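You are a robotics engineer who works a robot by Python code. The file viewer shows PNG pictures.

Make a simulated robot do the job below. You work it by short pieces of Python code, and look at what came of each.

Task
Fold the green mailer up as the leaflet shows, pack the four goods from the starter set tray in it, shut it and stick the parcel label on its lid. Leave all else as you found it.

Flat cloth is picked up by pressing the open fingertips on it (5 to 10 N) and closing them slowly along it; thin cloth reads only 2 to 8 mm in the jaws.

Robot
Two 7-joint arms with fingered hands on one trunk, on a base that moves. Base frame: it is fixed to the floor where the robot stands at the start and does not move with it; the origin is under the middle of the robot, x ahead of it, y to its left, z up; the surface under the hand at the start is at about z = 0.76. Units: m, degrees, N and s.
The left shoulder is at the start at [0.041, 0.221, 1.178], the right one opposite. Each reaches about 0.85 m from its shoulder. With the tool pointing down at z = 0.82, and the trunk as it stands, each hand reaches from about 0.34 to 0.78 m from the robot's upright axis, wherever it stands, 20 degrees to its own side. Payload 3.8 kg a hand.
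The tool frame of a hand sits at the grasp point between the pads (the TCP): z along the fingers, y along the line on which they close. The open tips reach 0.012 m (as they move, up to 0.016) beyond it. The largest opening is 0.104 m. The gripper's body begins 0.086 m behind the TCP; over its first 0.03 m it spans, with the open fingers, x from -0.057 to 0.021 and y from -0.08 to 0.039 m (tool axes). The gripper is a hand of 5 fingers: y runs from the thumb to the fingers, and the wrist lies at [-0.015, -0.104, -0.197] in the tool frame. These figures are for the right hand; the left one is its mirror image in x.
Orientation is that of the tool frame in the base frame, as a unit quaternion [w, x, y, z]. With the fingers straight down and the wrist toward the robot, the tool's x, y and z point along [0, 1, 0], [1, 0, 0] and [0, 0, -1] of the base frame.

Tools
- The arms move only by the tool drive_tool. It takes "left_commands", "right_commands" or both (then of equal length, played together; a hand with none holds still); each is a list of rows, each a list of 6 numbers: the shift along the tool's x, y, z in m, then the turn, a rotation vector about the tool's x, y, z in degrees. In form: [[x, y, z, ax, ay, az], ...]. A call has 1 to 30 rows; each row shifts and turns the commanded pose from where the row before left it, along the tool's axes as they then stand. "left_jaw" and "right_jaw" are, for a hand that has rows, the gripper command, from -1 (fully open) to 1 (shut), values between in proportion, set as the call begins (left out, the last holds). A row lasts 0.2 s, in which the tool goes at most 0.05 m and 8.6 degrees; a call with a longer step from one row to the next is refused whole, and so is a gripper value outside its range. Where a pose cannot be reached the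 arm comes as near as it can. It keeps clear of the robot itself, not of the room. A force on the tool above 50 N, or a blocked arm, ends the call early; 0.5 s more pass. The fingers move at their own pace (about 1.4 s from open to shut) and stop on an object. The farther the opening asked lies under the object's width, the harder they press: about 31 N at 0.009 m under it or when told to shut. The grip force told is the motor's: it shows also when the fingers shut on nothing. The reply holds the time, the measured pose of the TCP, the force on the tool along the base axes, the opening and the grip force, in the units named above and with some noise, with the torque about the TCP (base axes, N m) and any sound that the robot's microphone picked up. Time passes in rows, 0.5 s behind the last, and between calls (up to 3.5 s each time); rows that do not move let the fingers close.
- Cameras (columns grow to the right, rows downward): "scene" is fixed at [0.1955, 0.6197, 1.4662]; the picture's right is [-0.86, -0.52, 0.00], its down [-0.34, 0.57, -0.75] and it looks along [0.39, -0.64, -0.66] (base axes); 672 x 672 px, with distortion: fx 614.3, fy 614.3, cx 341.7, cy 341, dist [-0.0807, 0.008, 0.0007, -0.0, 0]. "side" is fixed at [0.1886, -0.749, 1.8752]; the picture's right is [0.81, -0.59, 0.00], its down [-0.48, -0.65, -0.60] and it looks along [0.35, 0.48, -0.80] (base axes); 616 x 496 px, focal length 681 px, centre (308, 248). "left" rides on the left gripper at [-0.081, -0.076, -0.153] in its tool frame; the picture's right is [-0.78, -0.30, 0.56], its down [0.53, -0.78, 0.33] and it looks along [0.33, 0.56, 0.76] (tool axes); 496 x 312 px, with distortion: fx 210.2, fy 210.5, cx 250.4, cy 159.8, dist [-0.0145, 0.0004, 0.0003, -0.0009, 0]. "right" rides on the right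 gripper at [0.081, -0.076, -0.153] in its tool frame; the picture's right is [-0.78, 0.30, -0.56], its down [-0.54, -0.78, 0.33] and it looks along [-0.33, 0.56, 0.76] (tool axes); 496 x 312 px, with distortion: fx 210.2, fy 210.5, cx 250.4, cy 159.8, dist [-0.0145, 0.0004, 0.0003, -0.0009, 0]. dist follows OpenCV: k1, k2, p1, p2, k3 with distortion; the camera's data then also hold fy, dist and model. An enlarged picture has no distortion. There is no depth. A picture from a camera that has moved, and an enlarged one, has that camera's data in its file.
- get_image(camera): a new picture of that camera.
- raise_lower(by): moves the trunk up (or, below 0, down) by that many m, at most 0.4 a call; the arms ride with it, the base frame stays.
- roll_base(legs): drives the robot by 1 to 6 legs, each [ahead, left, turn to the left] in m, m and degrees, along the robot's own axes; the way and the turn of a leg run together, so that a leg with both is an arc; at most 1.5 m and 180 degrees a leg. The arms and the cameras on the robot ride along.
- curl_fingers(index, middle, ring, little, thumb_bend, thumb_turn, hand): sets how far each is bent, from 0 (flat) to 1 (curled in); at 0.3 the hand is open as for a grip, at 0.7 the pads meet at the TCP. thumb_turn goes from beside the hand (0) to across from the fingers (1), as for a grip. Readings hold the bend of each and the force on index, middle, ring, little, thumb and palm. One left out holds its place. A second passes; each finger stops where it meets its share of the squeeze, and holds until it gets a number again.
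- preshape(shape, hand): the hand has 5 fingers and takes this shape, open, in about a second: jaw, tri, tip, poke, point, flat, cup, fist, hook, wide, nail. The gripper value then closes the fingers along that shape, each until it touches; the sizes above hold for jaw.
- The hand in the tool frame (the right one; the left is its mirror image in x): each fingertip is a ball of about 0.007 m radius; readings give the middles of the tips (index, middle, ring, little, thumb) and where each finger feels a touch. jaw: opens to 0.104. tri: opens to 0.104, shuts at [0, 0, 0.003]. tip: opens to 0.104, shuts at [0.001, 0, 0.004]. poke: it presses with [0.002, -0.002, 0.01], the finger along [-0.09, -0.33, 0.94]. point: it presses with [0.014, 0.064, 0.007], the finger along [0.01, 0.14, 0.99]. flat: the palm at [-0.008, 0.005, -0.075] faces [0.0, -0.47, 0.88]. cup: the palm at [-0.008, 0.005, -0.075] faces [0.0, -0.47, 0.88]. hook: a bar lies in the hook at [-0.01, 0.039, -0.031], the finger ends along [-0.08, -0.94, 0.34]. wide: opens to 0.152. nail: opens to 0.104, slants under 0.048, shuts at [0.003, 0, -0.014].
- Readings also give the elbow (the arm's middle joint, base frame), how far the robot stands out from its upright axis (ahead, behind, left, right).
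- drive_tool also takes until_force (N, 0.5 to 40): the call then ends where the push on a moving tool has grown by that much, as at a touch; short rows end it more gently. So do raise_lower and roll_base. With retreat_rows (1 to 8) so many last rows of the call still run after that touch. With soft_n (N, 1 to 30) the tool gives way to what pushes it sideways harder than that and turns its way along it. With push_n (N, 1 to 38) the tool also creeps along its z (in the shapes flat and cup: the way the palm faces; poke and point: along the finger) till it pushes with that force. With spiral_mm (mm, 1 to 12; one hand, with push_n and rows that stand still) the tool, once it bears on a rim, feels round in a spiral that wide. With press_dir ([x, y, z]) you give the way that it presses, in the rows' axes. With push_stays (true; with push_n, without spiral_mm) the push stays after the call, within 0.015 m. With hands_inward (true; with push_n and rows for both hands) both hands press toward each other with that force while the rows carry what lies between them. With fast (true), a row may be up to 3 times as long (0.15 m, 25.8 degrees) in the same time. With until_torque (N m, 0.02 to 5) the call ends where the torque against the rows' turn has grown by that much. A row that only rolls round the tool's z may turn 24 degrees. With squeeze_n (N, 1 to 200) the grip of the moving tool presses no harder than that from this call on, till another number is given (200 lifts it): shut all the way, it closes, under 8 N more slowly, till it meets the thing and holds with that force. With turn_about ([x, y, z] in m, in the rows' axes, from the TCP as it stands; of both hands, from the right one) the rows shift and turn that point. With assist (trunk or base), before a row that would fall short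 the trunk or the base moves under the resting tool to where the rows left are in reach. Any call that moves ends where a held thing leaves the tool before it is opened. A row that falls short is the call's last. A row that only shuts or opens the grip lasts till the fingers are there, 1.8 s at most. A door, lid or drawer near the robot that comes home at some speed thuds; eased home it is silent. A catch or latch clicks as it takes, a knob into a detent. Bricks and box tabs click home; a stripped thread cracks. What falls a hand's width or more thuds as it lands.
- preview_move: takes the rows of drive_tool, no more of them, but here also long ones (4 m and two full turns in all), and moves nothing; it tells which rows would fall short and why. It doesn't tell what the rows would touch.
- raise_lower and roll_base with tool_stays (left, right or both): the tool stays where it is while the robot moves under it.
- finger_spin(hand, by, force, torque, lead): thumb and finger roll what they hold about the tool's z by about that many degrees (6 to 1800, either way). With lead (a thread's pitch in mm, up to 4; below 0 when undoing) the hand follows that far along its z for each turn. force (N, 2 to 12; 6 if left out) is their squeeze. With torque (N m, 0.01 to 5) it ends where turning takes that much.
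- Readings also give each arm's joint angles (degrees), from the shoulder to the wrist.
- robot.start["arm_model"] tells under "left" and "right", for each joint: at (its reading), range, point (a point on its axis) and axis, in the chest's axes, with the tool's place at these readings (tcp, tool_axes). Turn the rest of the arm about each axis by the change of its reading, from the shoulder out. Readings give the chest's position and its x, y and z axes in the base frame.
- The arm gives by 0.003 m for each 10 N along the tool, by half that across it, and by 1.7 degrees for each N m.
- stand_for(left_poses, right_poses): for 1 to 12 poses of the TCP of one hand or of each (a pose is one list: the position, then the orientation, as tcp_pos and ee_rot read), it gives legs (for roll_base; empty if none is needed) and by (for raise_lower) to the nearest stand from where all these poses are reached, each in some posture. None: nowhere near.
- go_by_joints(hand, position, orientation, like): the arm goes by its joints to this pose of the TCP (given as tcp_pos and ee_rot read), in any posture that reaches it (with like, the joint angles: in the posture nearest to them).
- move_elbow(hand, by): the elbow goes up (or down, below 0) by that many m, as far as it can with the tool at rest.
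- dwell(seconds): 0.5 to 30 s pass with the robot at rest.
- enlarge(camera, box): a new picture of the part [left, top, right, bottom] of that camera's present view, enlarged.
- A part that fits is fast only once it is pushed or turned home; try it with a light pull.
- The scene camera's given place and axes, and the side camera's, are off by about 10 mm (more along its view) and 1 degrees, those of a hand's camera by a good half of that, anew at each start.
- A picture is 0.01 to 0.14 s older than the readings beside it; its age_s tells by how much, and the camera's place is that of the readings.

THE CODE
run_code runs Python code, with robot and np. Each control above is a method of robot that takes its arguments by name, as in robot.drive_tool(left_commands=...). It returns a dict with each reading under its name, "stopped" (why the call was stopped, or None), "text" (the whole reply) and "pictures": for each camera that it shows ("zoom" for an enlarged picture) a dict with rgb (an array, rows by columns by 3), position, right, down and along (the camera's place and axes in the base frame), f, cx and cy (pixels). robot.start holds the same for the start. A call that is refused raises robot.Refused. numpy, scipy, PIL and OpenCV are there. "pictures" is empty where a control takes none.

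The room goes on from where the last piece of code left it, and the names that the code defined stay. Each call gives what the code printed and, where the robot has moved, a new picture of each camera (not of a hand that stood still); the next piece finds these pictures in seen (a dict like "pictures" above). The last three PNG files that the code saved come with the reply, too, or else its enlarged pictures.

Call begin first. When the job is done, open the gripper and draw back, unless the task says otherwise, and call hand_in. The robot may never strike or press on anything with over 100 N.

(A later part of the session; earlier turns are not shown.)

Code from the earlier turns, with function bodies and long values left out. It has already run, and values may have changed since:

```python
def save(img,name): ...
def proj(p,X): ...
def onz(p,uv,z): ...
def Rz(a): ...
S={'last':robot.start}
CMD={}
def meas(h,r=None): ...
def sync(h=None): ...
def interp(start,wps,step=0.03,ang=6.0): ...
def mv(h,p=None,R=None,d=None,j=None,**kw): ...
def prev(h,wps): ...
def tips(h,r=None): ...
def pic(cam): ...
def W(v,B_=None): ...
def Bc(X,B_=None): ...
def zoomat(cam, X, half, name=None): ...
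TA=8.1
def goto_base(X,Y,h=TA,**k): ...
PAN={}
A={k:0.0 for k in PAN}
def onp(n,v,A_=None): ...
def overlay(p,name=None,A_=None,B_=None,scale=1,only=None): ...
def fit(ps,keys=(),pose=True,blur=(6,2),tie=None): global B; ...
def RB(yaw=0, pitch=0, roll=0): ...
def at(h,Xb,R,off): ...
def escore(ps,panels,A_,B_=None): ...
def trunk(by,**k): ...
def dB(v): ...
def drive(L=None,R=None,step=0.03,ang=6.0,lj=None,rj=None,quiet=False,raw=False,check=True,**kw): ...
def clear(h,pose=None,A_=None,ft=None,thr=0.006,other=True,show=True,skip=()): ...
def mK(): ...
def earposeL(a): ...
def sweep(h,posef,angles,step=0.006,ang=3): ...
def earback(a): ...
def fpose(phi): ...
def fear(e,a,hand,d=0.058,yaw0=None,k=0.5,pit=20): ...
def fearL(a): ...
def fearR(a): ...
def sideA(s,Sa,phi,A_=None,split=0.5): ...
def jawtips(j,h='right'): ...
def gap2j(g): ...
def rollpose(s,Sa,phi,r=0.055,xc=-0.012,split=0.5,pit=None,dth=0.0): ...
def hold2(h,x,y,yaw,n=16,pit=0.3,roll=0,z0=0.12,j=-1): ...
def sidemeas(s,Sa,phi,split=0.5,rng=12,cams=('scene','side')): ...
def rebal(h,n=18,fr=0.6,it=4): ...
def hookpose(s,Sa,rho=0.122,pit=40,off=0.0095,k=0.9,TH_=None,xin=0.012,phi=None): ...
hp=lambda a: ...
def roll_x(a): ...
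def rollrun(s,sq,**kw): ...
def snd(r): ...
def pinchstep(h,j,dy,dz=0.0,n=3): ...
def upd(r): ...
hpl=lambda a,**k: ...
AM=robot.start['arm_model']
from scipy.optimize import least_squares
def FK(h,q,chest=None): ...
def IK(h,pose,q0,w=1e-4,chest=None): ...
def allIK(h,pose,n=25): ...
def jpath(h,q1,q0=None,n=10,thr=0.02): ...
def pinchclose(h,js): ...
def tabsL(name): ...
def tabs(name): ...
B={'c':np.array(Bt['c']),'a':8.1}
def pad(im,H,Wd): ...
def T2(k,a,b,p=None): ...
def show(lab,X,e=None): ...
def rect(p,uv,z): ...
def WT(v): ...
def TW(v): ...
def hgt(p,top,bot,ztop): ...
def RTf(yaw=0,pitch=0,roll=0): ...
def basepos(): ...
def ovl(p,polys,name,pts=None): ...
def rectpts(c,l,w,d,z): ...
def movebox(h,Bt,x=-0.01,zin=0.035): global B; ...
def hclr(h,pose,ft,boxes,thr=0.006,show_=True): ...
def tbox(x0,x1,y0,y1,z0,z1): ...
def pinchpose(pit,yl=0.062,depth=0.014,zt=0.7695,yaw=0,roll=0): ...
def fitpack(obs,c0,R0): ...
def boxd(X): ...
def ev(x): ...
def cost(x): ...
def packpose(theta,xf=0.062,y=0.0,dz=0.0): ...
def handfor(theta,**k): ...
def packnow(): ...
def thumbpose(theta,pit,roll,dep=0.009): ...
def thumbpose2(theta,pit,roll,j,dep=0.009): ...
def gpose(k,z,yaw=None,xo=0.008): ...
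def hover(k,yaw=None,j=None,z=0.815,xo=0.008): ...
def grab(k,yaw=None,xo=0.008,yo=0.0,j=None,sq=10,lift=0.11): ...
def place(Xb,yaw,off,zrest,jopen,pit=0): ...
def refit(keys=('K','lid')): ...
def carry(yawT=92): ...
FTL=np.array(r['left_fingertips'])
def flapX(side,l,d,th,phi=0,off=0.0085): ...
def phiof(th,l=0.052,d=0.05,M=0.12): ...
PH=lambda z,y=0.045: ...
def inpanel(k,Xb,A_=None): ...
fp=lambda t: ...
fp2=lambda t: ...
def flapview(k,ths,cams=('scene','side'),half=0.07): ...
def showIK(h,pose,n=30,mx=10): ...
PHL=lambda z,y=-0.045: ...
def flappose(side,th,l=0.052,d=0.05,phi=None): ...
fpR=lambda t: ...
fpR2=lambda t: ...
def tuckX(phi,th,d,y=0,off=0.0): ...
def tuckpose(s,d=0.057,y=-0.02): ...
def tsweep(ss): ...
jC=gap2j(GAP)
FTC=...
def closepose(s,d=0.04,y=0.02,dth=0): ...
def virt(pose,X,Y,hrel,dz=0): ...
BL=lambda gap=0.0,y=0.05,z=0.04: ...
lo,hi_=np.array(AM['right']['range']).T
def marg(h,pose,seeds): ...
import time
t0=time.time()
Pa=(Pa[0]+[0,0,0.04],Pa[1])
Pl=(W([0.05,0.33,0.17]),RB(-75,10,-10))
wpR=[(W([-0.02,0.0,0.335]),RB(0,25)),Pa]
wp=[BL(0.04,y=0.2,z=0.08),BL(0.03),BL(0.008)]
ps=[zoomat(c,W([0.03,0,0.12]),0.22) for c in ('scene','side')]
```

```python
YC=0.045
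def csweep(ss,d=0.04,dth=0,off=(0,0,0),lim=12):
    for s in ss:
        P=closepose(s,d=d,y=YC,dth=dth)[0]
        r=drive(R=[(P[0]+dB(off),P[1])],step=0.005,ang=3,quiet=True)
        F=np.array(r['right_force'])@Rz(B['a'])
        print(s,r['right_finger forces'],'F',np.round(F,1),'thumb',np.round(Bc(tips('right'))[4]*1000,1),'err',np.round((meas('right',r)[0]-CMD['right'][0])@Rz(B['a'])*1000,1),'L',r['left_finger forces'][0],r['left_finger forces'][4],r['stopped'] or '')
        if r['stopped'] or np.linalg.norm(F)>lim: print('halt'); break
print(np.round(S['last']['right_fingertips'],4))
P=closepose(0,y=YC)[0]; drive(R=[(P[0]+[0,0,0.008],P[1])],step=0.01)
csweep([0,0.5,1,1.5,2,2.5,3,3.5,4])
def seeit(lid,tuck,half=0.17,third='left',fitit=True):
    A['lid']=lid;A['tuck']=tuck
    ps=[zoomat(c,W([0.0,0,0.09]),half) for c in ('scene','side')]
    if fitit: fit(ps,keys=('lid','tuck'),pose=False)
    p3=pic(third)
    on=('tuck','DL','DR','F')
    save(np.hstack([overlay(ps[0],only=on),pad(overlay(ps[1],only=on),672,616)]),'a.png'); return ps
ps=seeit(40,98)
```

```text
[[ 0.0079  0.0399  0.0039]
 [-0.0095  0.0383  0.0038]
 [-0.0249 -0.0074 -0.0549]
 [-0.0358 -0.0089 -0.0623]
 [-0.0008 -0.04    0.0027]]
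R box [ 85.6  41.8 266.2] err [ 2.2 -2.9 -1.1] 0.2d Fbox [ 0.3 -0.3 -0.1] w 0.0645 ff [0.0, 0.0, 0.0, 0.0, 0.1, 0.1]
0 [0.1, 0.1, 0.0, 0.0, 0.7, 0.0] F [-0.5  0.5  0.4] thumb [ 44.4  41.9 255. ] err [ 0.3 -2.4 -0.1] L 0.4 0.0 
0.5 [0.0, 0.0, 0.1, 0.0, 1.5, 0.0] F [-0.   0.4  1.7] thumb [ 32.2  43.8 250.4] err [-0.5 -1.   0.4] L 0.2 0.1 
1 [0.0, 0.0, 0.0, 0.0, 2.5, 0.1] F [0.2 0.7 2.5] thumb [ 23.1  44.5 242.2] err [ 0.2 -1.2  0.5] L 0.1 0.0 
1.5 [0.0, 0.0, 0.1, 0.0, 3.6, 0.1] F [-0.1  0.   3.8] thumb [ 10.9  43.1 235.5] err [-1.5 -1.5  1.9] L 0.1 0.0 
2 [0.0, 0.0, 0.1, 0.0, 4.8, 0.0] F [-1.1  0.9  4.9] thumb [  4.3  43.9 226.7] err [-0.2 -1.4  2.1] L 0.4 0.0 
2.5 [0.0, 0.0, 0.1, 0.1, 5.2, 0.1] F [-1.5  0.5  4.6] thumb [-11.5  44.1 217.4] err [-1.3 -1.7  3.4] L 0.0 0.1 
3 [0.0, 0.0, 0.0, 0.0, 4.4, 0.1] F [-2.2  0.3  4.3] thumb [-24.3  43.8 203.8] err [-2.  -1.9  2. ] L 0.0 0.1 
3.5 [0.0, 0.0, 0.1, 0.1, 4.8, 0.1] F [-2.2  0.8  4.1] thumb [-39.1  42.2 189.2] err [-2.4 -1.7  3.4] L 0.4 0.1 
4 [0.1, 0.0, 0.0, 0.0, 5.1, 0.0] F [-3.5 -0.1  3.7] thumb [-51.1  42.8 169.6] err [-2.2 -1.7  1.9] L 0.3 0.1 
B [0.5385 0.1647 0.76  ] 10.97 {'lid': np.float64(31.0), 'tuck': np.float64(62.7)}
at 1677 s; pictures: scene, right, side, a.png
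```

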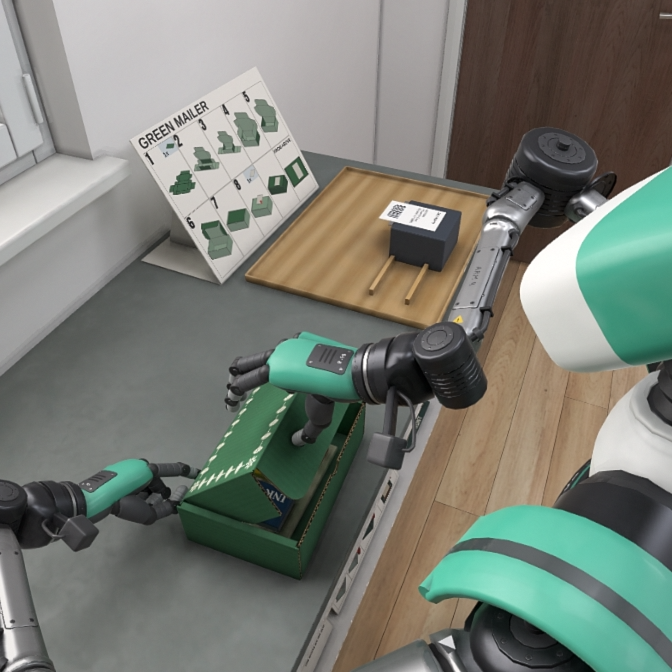

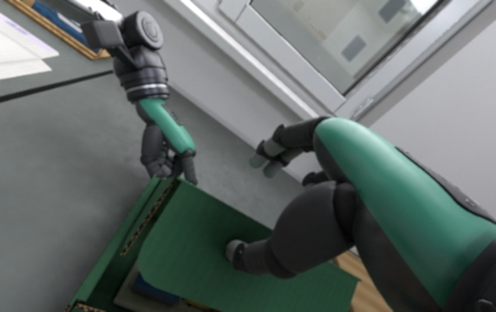

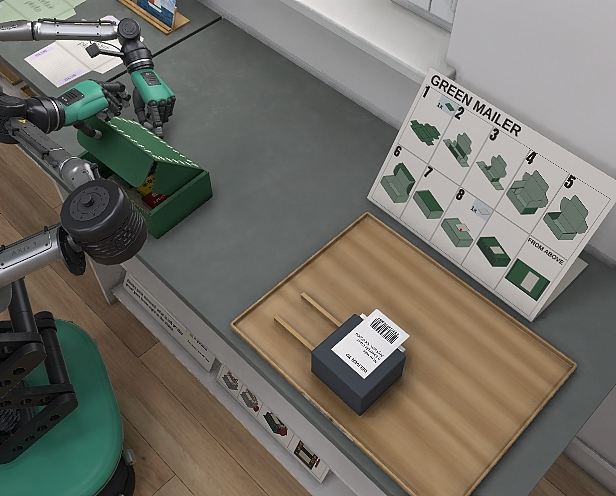

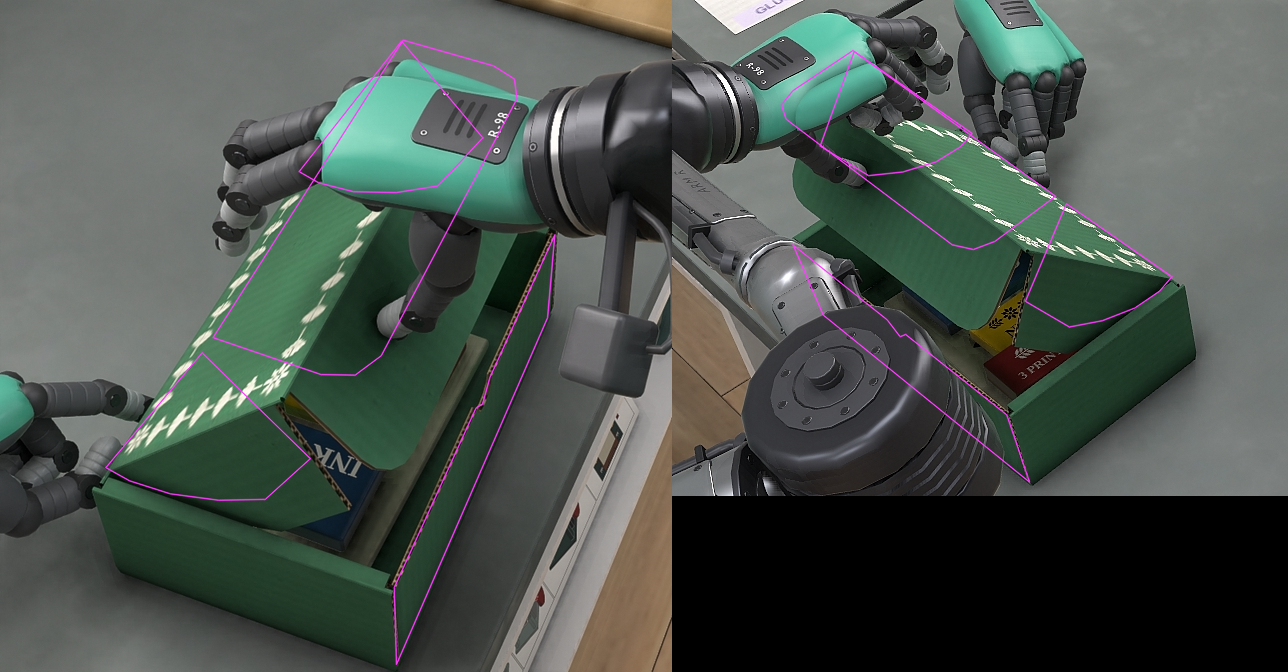

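```python
def grid(ps,l0,t0,dl=7,dt=12):
    best=[]
    for l in np.arange(l0-dl,l0+dl+.1,0.5):
        A_=dict(A);A_['lid']=l; best.append((escore(ps,['DL','DR'],A_),l))
    print('lid by flaps',sorted(best)[-2:])
    best=[]
    for l in np.arange(l0-dl,l0+dl+.1,0.5):
        for t in np.arange(t0-dt,t0+dt+.1,1):
            A_=dict(A);A_['lid']=l;A_['tuck']=t; best.append((escore(ps,['tuck','DL','DR'],A_),l,t))
    b=sorted(best)[-3:]; print(b); A['lid'],A['tuck']=b[-1][1:]
grid(ps,40,97)
on=('tuck','DL','DR','F')
save(np.hstack([overlay(ps[0],only=on),pad(overlay(ps[1],only=on),672,616)]),'a.png')
print(inpanel('tuck',Bc(tips('right'))[4])-[0.3005,0,0])
```

```text
lid by flaps [(np.float32(0.08345103), np.float64(46.5)), (np.float32(0.102645524), np.float64(47.0))]
[(np.float32(0.17333525), np.float64(47.0), np.float64(89.0)), (np.float32(0.17447919), np.float64(47.0), np.float64(91.0)), (np.float32(0.17662671), np.float64(47.0), np.float64(90.0))]
[ 0.0229  0.0428 -0.0069]
at 1677 s; pictures: a.png
```

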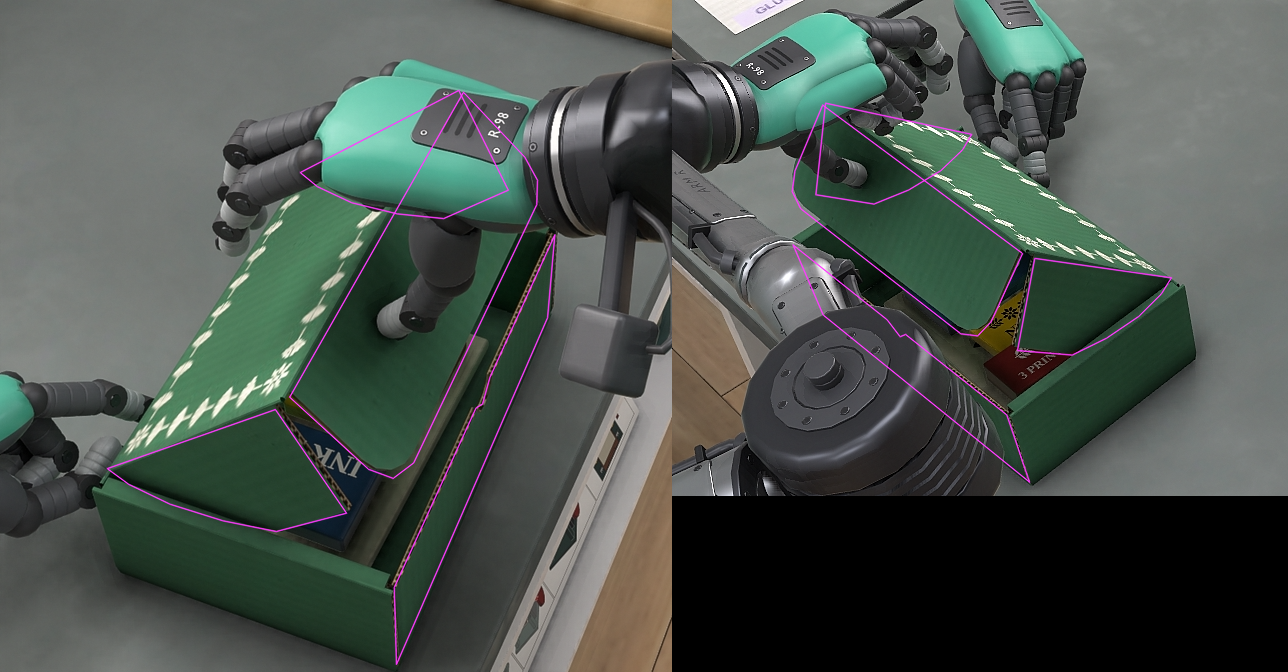

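```python
def thumb_to(phi,th,d,pit=28,it=1,step=0.004):
    X,A_=tuckX(phi,th,d,YC-0.002,off=0.0085)
    for i in range(it):
        cur=Bc(tips('right'))[4]; ft=np.array(S['last']['right_fingertips'][4])
        cmd=Bc(CMD['right'][0]+CMD['right'][1]@ft); e=cmd-cur
        r=drive(R=[at('right',X+e,RB(0,pit),ft)],step=step,ang=3,quiet=True)
    F=np.array(r['right_force'])@Rz(B['a'])
    print((phi,th,d),r['right_finger forces'],'F',np.round(F,1),'thumb',np.round(Bc(tips('right'))[4]*1000,1),'aim',np.round(X*1000,1),'L',r['left_finger forces'][0],r['left_finger forces'][4],r['stopped'] or '')
    return F
thumb_to(48,95,0.025); thumb_to(52,99,0.024); thumb_to(56,102,0.023)
ps=[zoomat(c,W([-0.05,y_,0.09]),0.08) for c,y_ in (('scene',0.08),('side',-0.08))]
grid(ps,56,101,5,10)
p3=pic('right')
save(np.hstack([overlay(ps[0],only=on),pad(overlay(ps[1],only=on),672,616)]),'a.png')
save(np.hstack([ps[0]['rgb'],pad(ps[1]['rgb'],672,616)]),'b.png')
print(inpanel('tuck',Bc(tips('right'))[4])-[0.3005,0,0])
```

```text
(48, 95, 0.025) [0.1, 0.1, 0.0, 0.1, 5.3, 0.1] F [-3.8  0.3  4.2] thumb [-53.6  42.2 163.8] aim [-53.1  43.  163.9] L 0.7 0.0 
(52, 99, 0.024) [0.0, 0.0, 0.1, 0.1, 5.7, 0.0] F [-3.3 -0.2  4.7] thumb [-55.9  43.7 154.4] aim [-57.2  43.  154. ] L 2.0 0.0 
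(56, 102, 0.023) [0.0, 0.1, 0.0, 0.0, 4.8, 0.0] F [-4.1 -0.9  3.6] thumb [-61.6  44.1 145.3] aim [-61.   43.  144.4] L 2.5 0.0 
lid by flaps [(np.float32(0.09174315), np.float64(61.0)), (np.float32(0.091996185), np.float64(56.5))]
[(np.float32(0.251948), np.float64(60.5), np.float64(95.0)), (np.float32(0.25889215), np.float64(61.0), np.float64(95.0)), (np.float32(0.26299468), np.float64(61.0), np.float64(96.0))]
[ 0.0097  0.0441 -0.0056]
at 1680 s; pictures: scene, right, side, a.png, b.png
```

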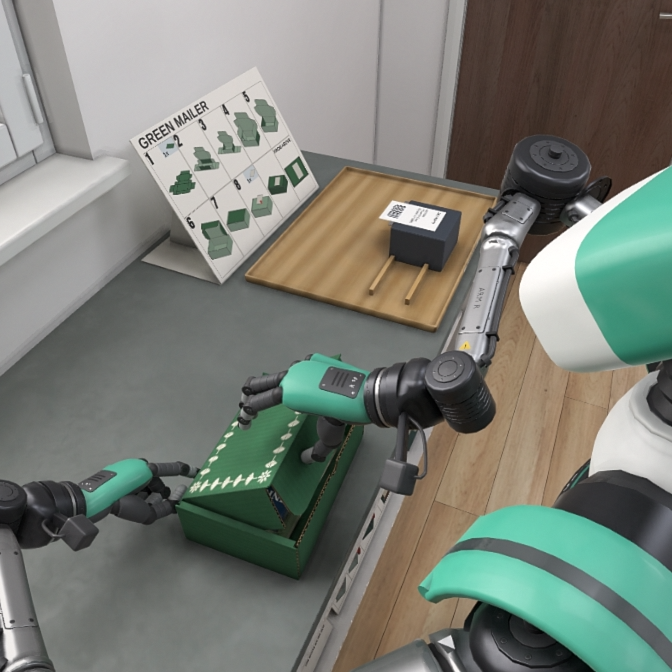

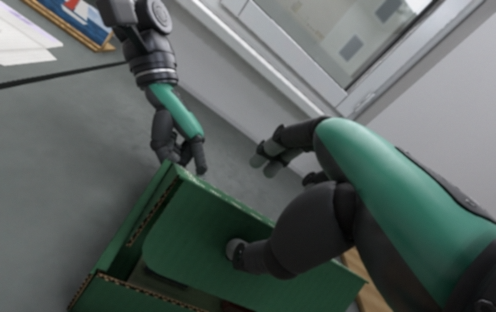

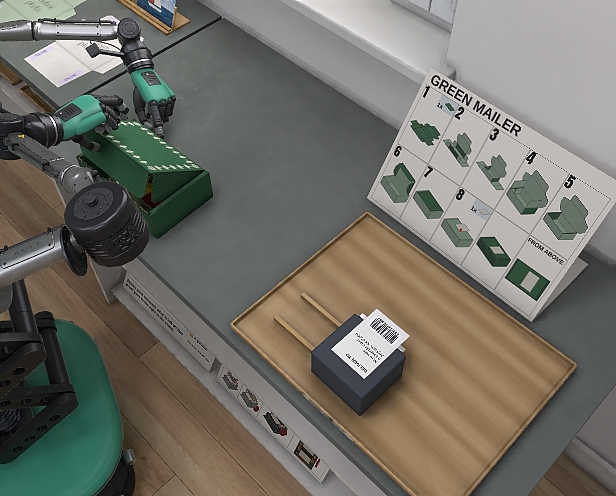

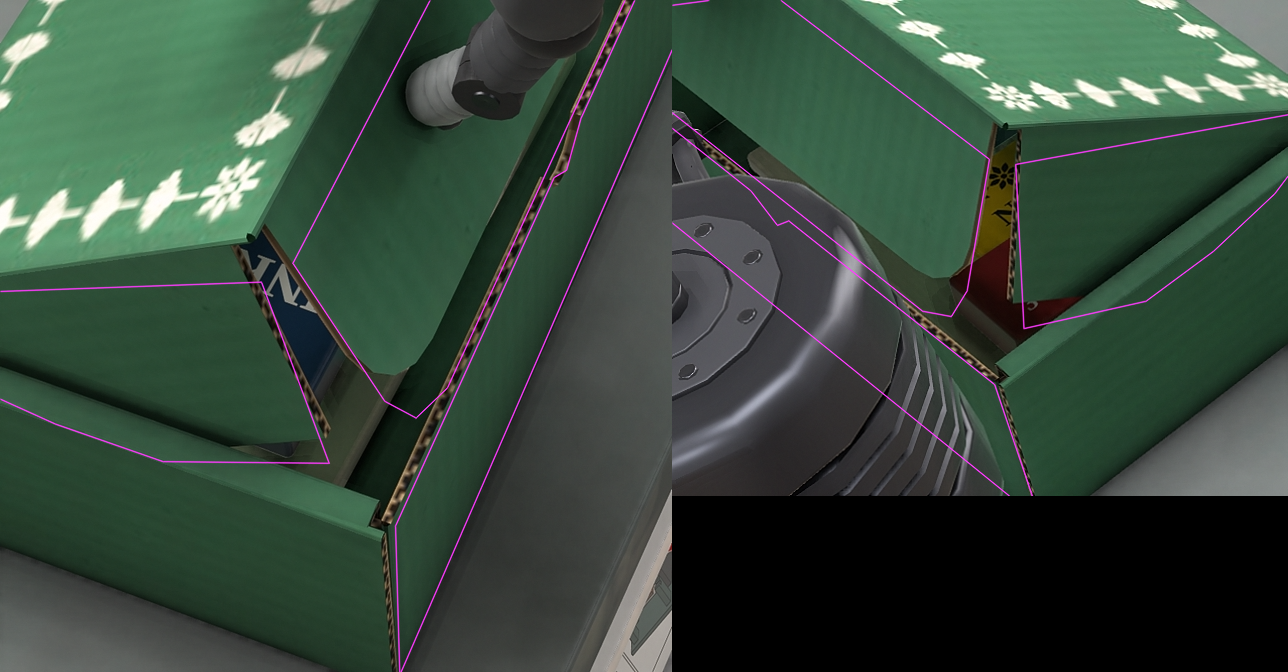

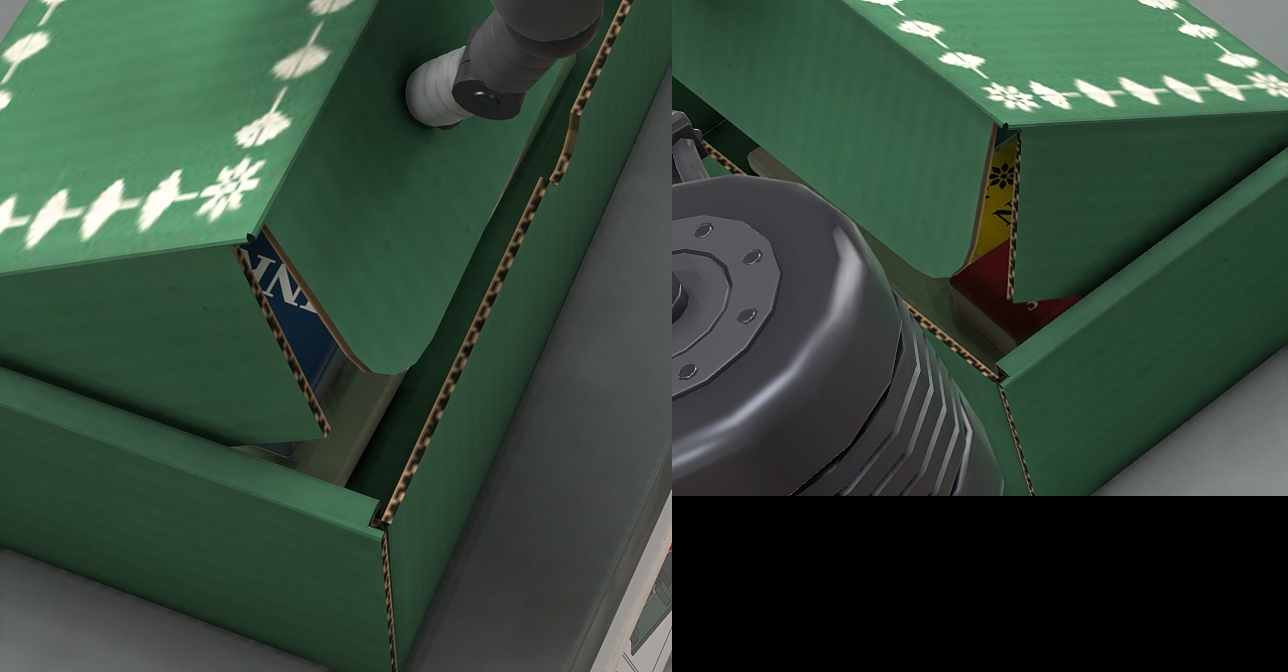

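```python
def ptfit(obs,l0,t0,show_=True):
    def f(x):
        A_=dict(A);A_['lid']=x[0];A_['tuck']=x[1]; B_={'c':B['c']+dB([x[2]/1000,x[3]/1000,0]),'a':B['a']+x[4]}
        return np.r_[np.concatenate([proj(p,W(onp(k,v,A_),B_))[0]-uv for p,k,v,uv in obs]),x[2:4]*0.5,x[4]*2]
    s=least_squares(f,[l0,t0,0,0,0]); print(np.round(s.x,1),'res',np.round(s.fun[:-3]).astype(int))
    A['lid'],A['tuck']=s.x[:2]; return s.x
obs=[(ps[0],'tuck',[0.3025,0.102,0.0015],(266,230)),(ps[0],'tuck',[0.350,0.102,0.0015],(355,364)),(ps[0],'DL',[0.27,0.173,0.0015],(328,433)),(ps[0],'DL',[0.294,0.109,0.0015],(240,246)),(ps[0],'F',PAN['F'][3][2],(388,521)),
     (ps[1],'tuck',[0.3025,-0.102,0.0015],(325,126)),(ps[1],'tuck',[0.350,-0.102,0.0015],(302,252)),(ps[1],'DR',[0.27,-0.173,0.0015],(339,300)),(ps[1],'DR',[0.294,-0.109,0.0015],(347,131)),(ps[1],'F',PAN['F'][3][6],(327,377))]
x=ptfit(obs,55,100)
Bt={'c':B['c']+dB([x[2]/1000,x[3]/1000,0]),'a':B['a']+x[4]}
save(np.hstack([overlay(ps[0],only=on,B_=Bt),pad(overlay(ps[1],only=on,B_=Bt),672,616)]),'a.png')
print(inpanel('tuck',Bc(tips('right'))[4]-[x[2]/1000,0,0])-[0.3005,0,0], onp('tuck',[0.369,0,0]))
```

```text
[ 55.7 100.5  -0.3   0.1   0. ] res [-2 -1  1  0 -4  1 -5  4  8  5  2  0  2  2  7  2  5  2 -5  7]
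[ 0.0233  0.0441 -0.0071] [-0.074   0.      0.1013]
at 1680 s; pictures: a.png
```

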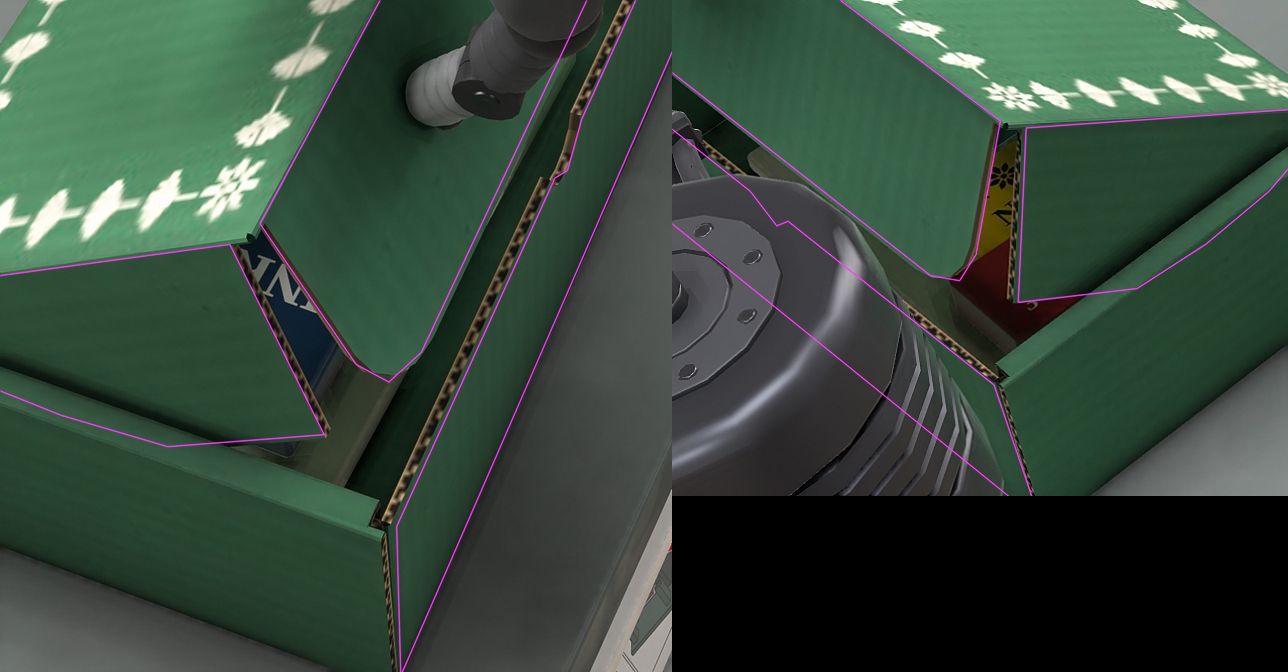

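```python
thumb_to(59,103.5,0.0228); thumb_to(62,104,0.0224,it=2)
ps=[zoomat(c,W([-0.06,y_,0.09]),0.06) for c,y_ in (('scene',0.085),('side',-0.085))]
A['lid']=62;A['tuck']=104
p3=zoomat('right',W([-0.07,0.08,0.085]),0.04)
save(np.hstack([ps[0]['rgb'],pad(ps[1]['rgb'],672,616),pad(p3['rgb'],672,496)]),'b.png')
save(np.hstack([overlay(ps[0],only=on),pad(overlay(ps[1],only=on),672,616),pad(overlay(p3,only=on),672,496)]),'a.png')
```

```text
(59, 103.5, 0.0228) [0.1, 0.1, 0.0, 0.1, 5.3, 0.0] F [-4.2  0.3  2.7] thumb [-64.3  44.2 135.2] aim [-63.8  43.  136.8] L 3.3 0.0 
(62, 104, 0.0224) [0.0, 0.1, 0.0, 0.0, 4.3, 0.1] F [-3.2  1.5  2.5] thumb [-67.9  44.2 129.9] aim [-66.5  43.  129.5] L 3.1 0.0
at 1683 s; pictures: scene, right, left, side, b.png, a.png
```

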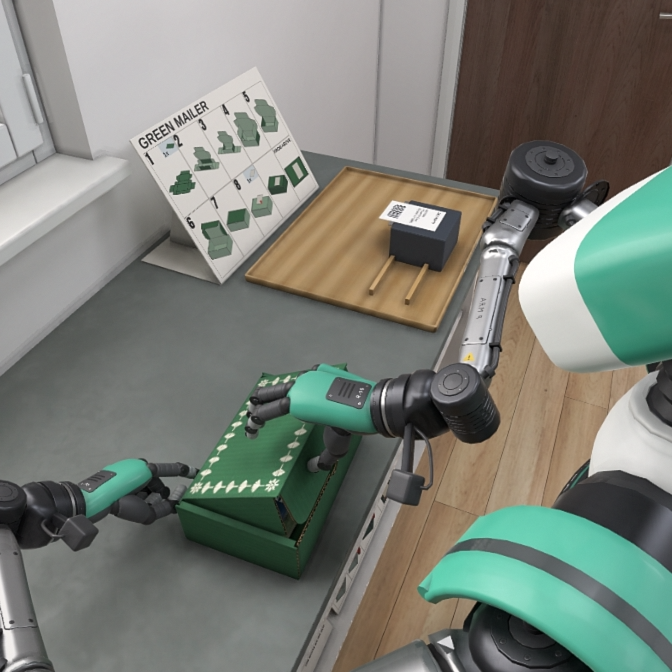

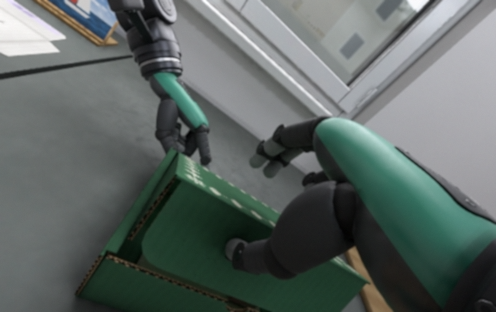

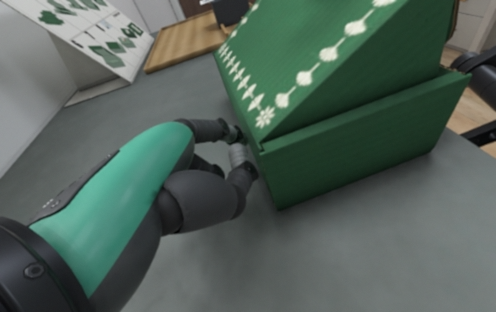

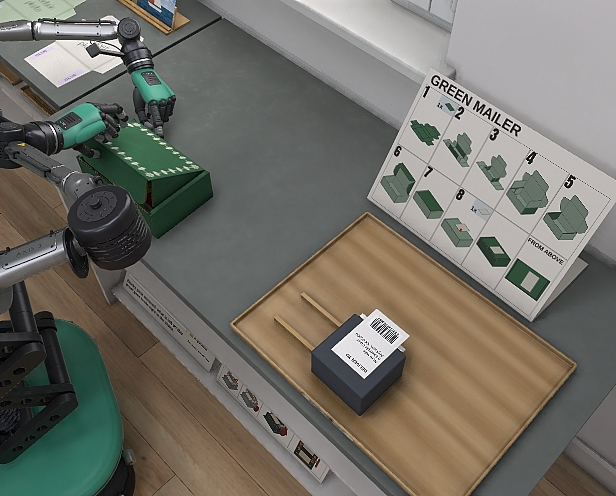

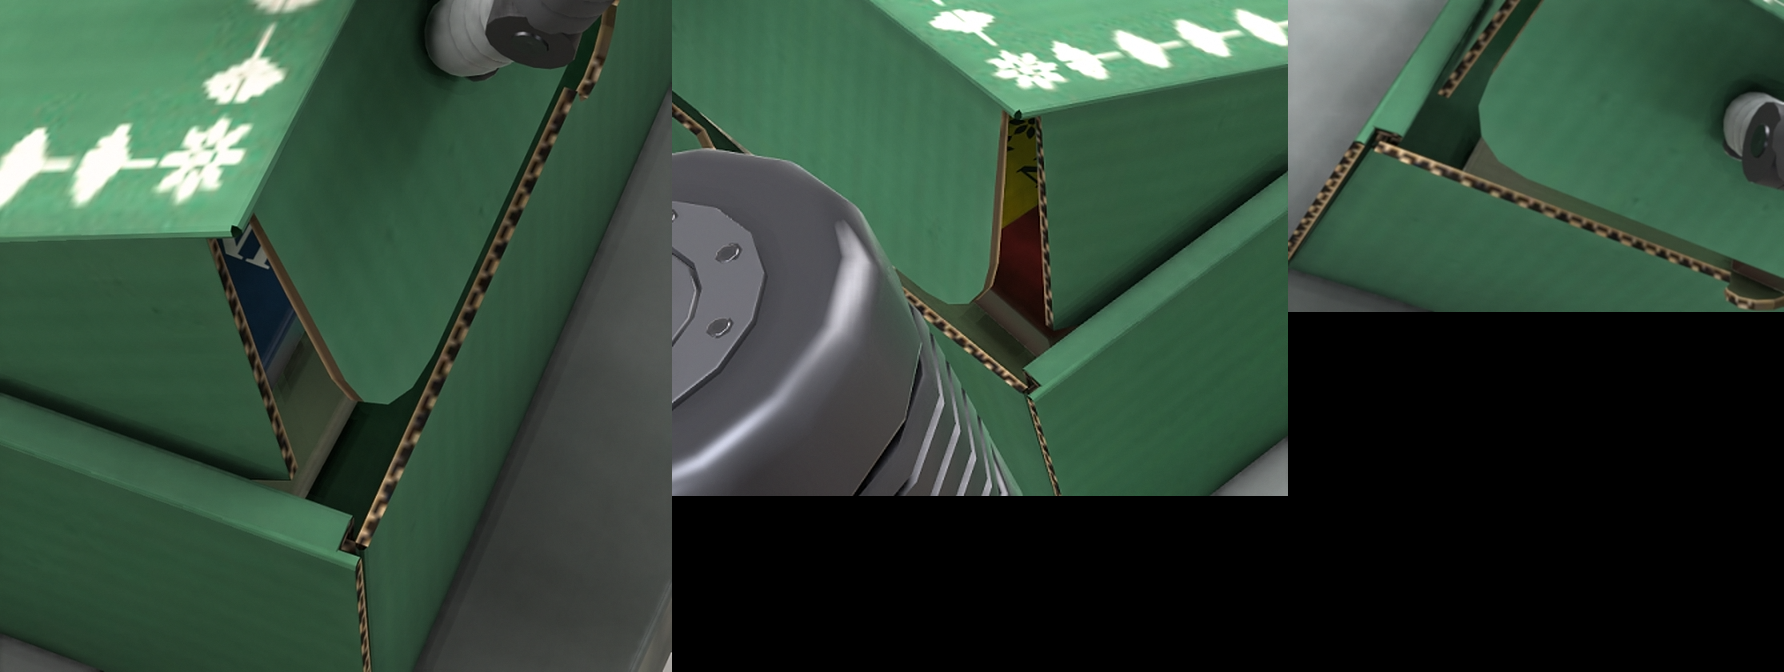

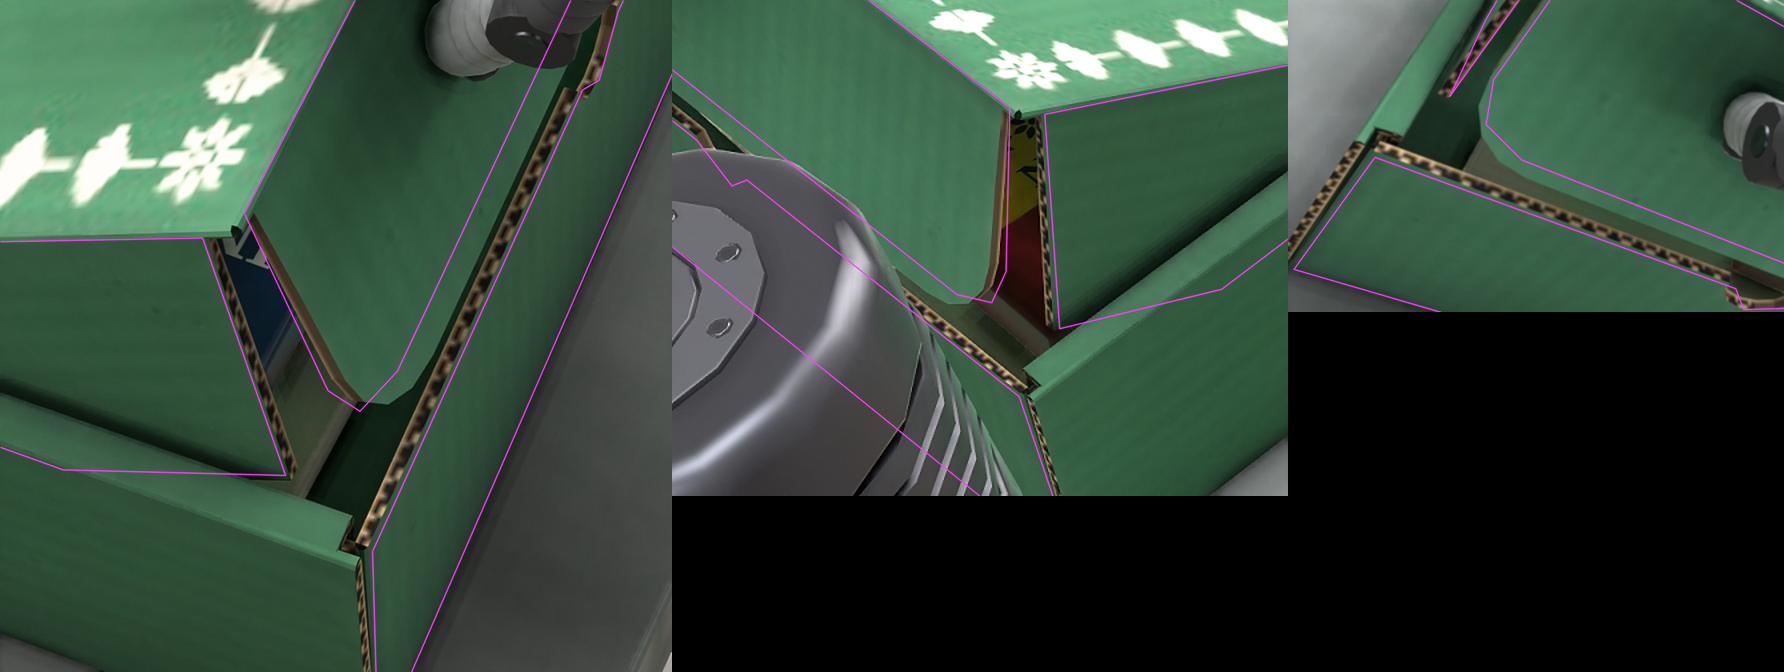

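```python
def line2d(views,y0=0.06):
    # views: (p,uv) points on a line parallel to box y -> (x,z)
    M=[];b=[]
    for p,uv in views:
        X=Bc(onz(p,uv,0.84))[0]; c=Bc(np.array(p['position'])); d=X-c; n=np.array([d[2],-d[0]]); n/=np.linalg.norm(n)
        M.append(n); b.append(n@c[[0,2]])
    return np.linalg.lstsq(np.array(M),np.array(b),rcond=None)[0]
print('tip',line2d([(ps[0],(448,325)),(p3,(1620-1288,215))]),'wall',line2d([(ps[0],(458,325)),(p3,(1620-1288,227))]))
r=mv('right',d=dB([0.0015,0,0]),step=0.002); r=upd(robot.drive_tool(right_commands=[[0]*6]*2)); print(np.round(Bc(tips('right'))[4]*1000,1))
ps=[zoomat(c,W([-0.07,y_,0.085]),0.035) for c,y_ in (('scene',0.07),('side',-0.085))]
p3=zoomat('right',W([-0.07,0.07,0.085]),0.03)
save(np.hstack([ps[0]['rgb'],pad(ps[1]['rgb'],672,616),pad(p3['rgb'],672,496)]),'b.png')
```

```text
tip [-0.0765  0.0863] wall [-0.0772  0.0823]
R box [-32.   42.6 151.4] err [-2.3 -1.1  1.4] 0.5d Fbox [-3.8  2.2  2.5] w 0.0644 ff [0.1, 0.1, 0.1, 0.0, 5.3, 0.1]
[-67.   40.9 129.8]
at 1684 s; pictures: scene, left, side, b.png
```

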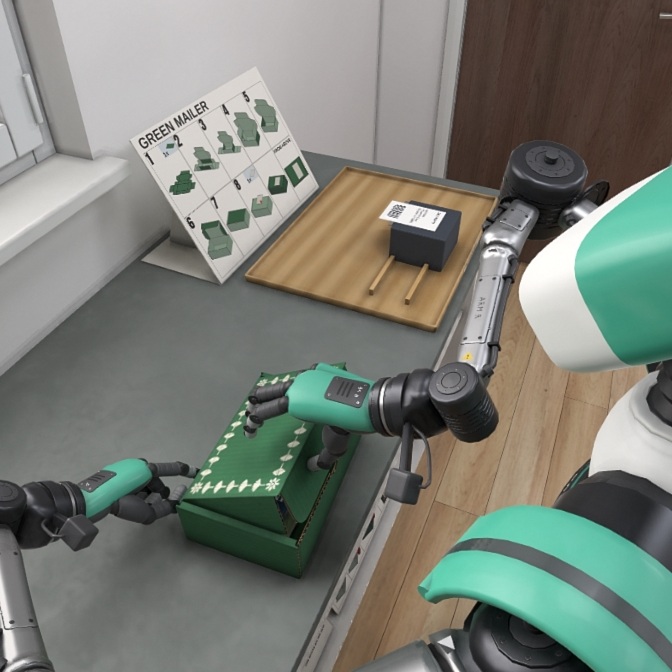

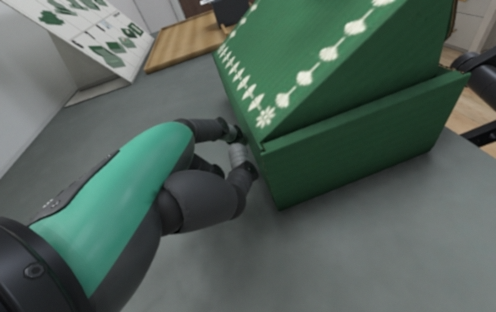

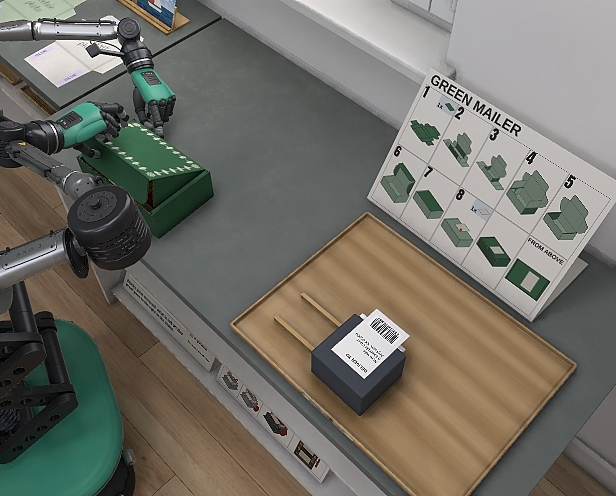

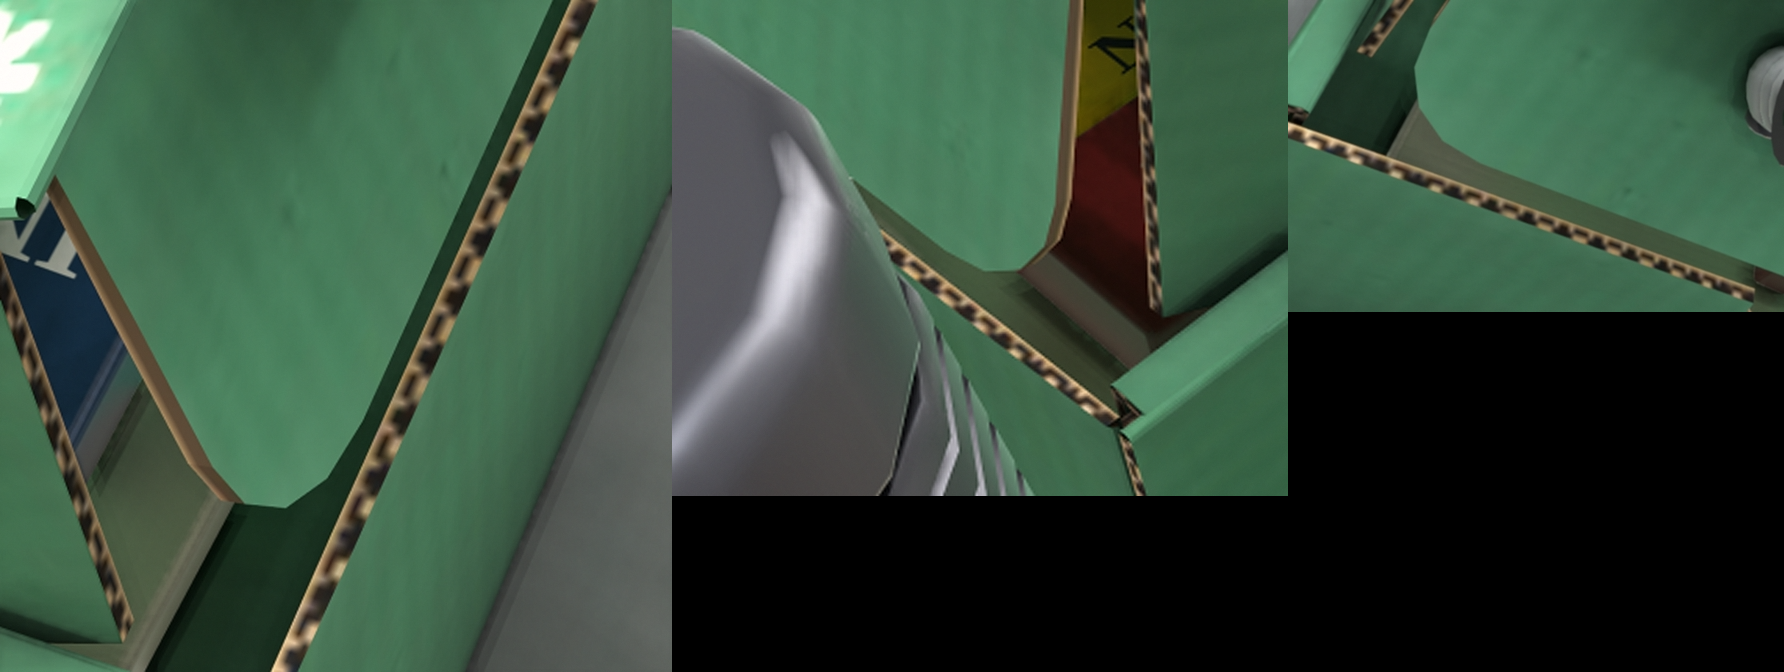

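```python
print('tip',line2d([(ps[0],(418,300)),(p3,(332,212))]),'wall',line2d([(ps[0],(440,300)),(p3,(332,234))]))
def rel(dx,dz,step=0.002):
    r=mv('right',d=dB([dx,0,dz]),step=step,quiet=True); F=np.array(r['right_force'])@Rz(B['a'])
    print(r['right_finger forces'],'F',np.round(F,1),'thumb',np.round(Bc(tips('right'))[4]*1000,1),'L',r['left_finger forces'][0],r['left_finger forces'][4],r['stopped'] or '')
rel(-0.0005,-0.003); rel(-0.0007,-0.003)
def gapview():
    global ps,p3
    ps=[zoomat(c,W([-0.07,y_,0.085]),0.035) for c,y_ in (('scene',0.07),('side',-0.085))]
    p3=zoomat('right',W([-0.07,0.07,0.085]),0.03)
    save(np.hstack([ps[0]['rgb'],pad(ps[1]['rgb'],672,616),pad(p3['rgb'],672,496)]),'b.png')
gapview()
```

```text
tip [-0.0766  0.0892] wall [-0.0772  0.0831]
[0.0, 0.0, 0.1, 0.1, 5.5, 0.1] F [-4.4  0.4  2.6] thumb [-65.8  40.6 127.4] L 3.3 0.1 
[0.1, 0.0, 0.0, 0.0, 5.4, 0.0] F [-4.   0.5  1.9] thumb [-67.7  42.1 125.3] L 3.7 0.1
at 1686 s; pictures: scene, right, left, side, b.png
```

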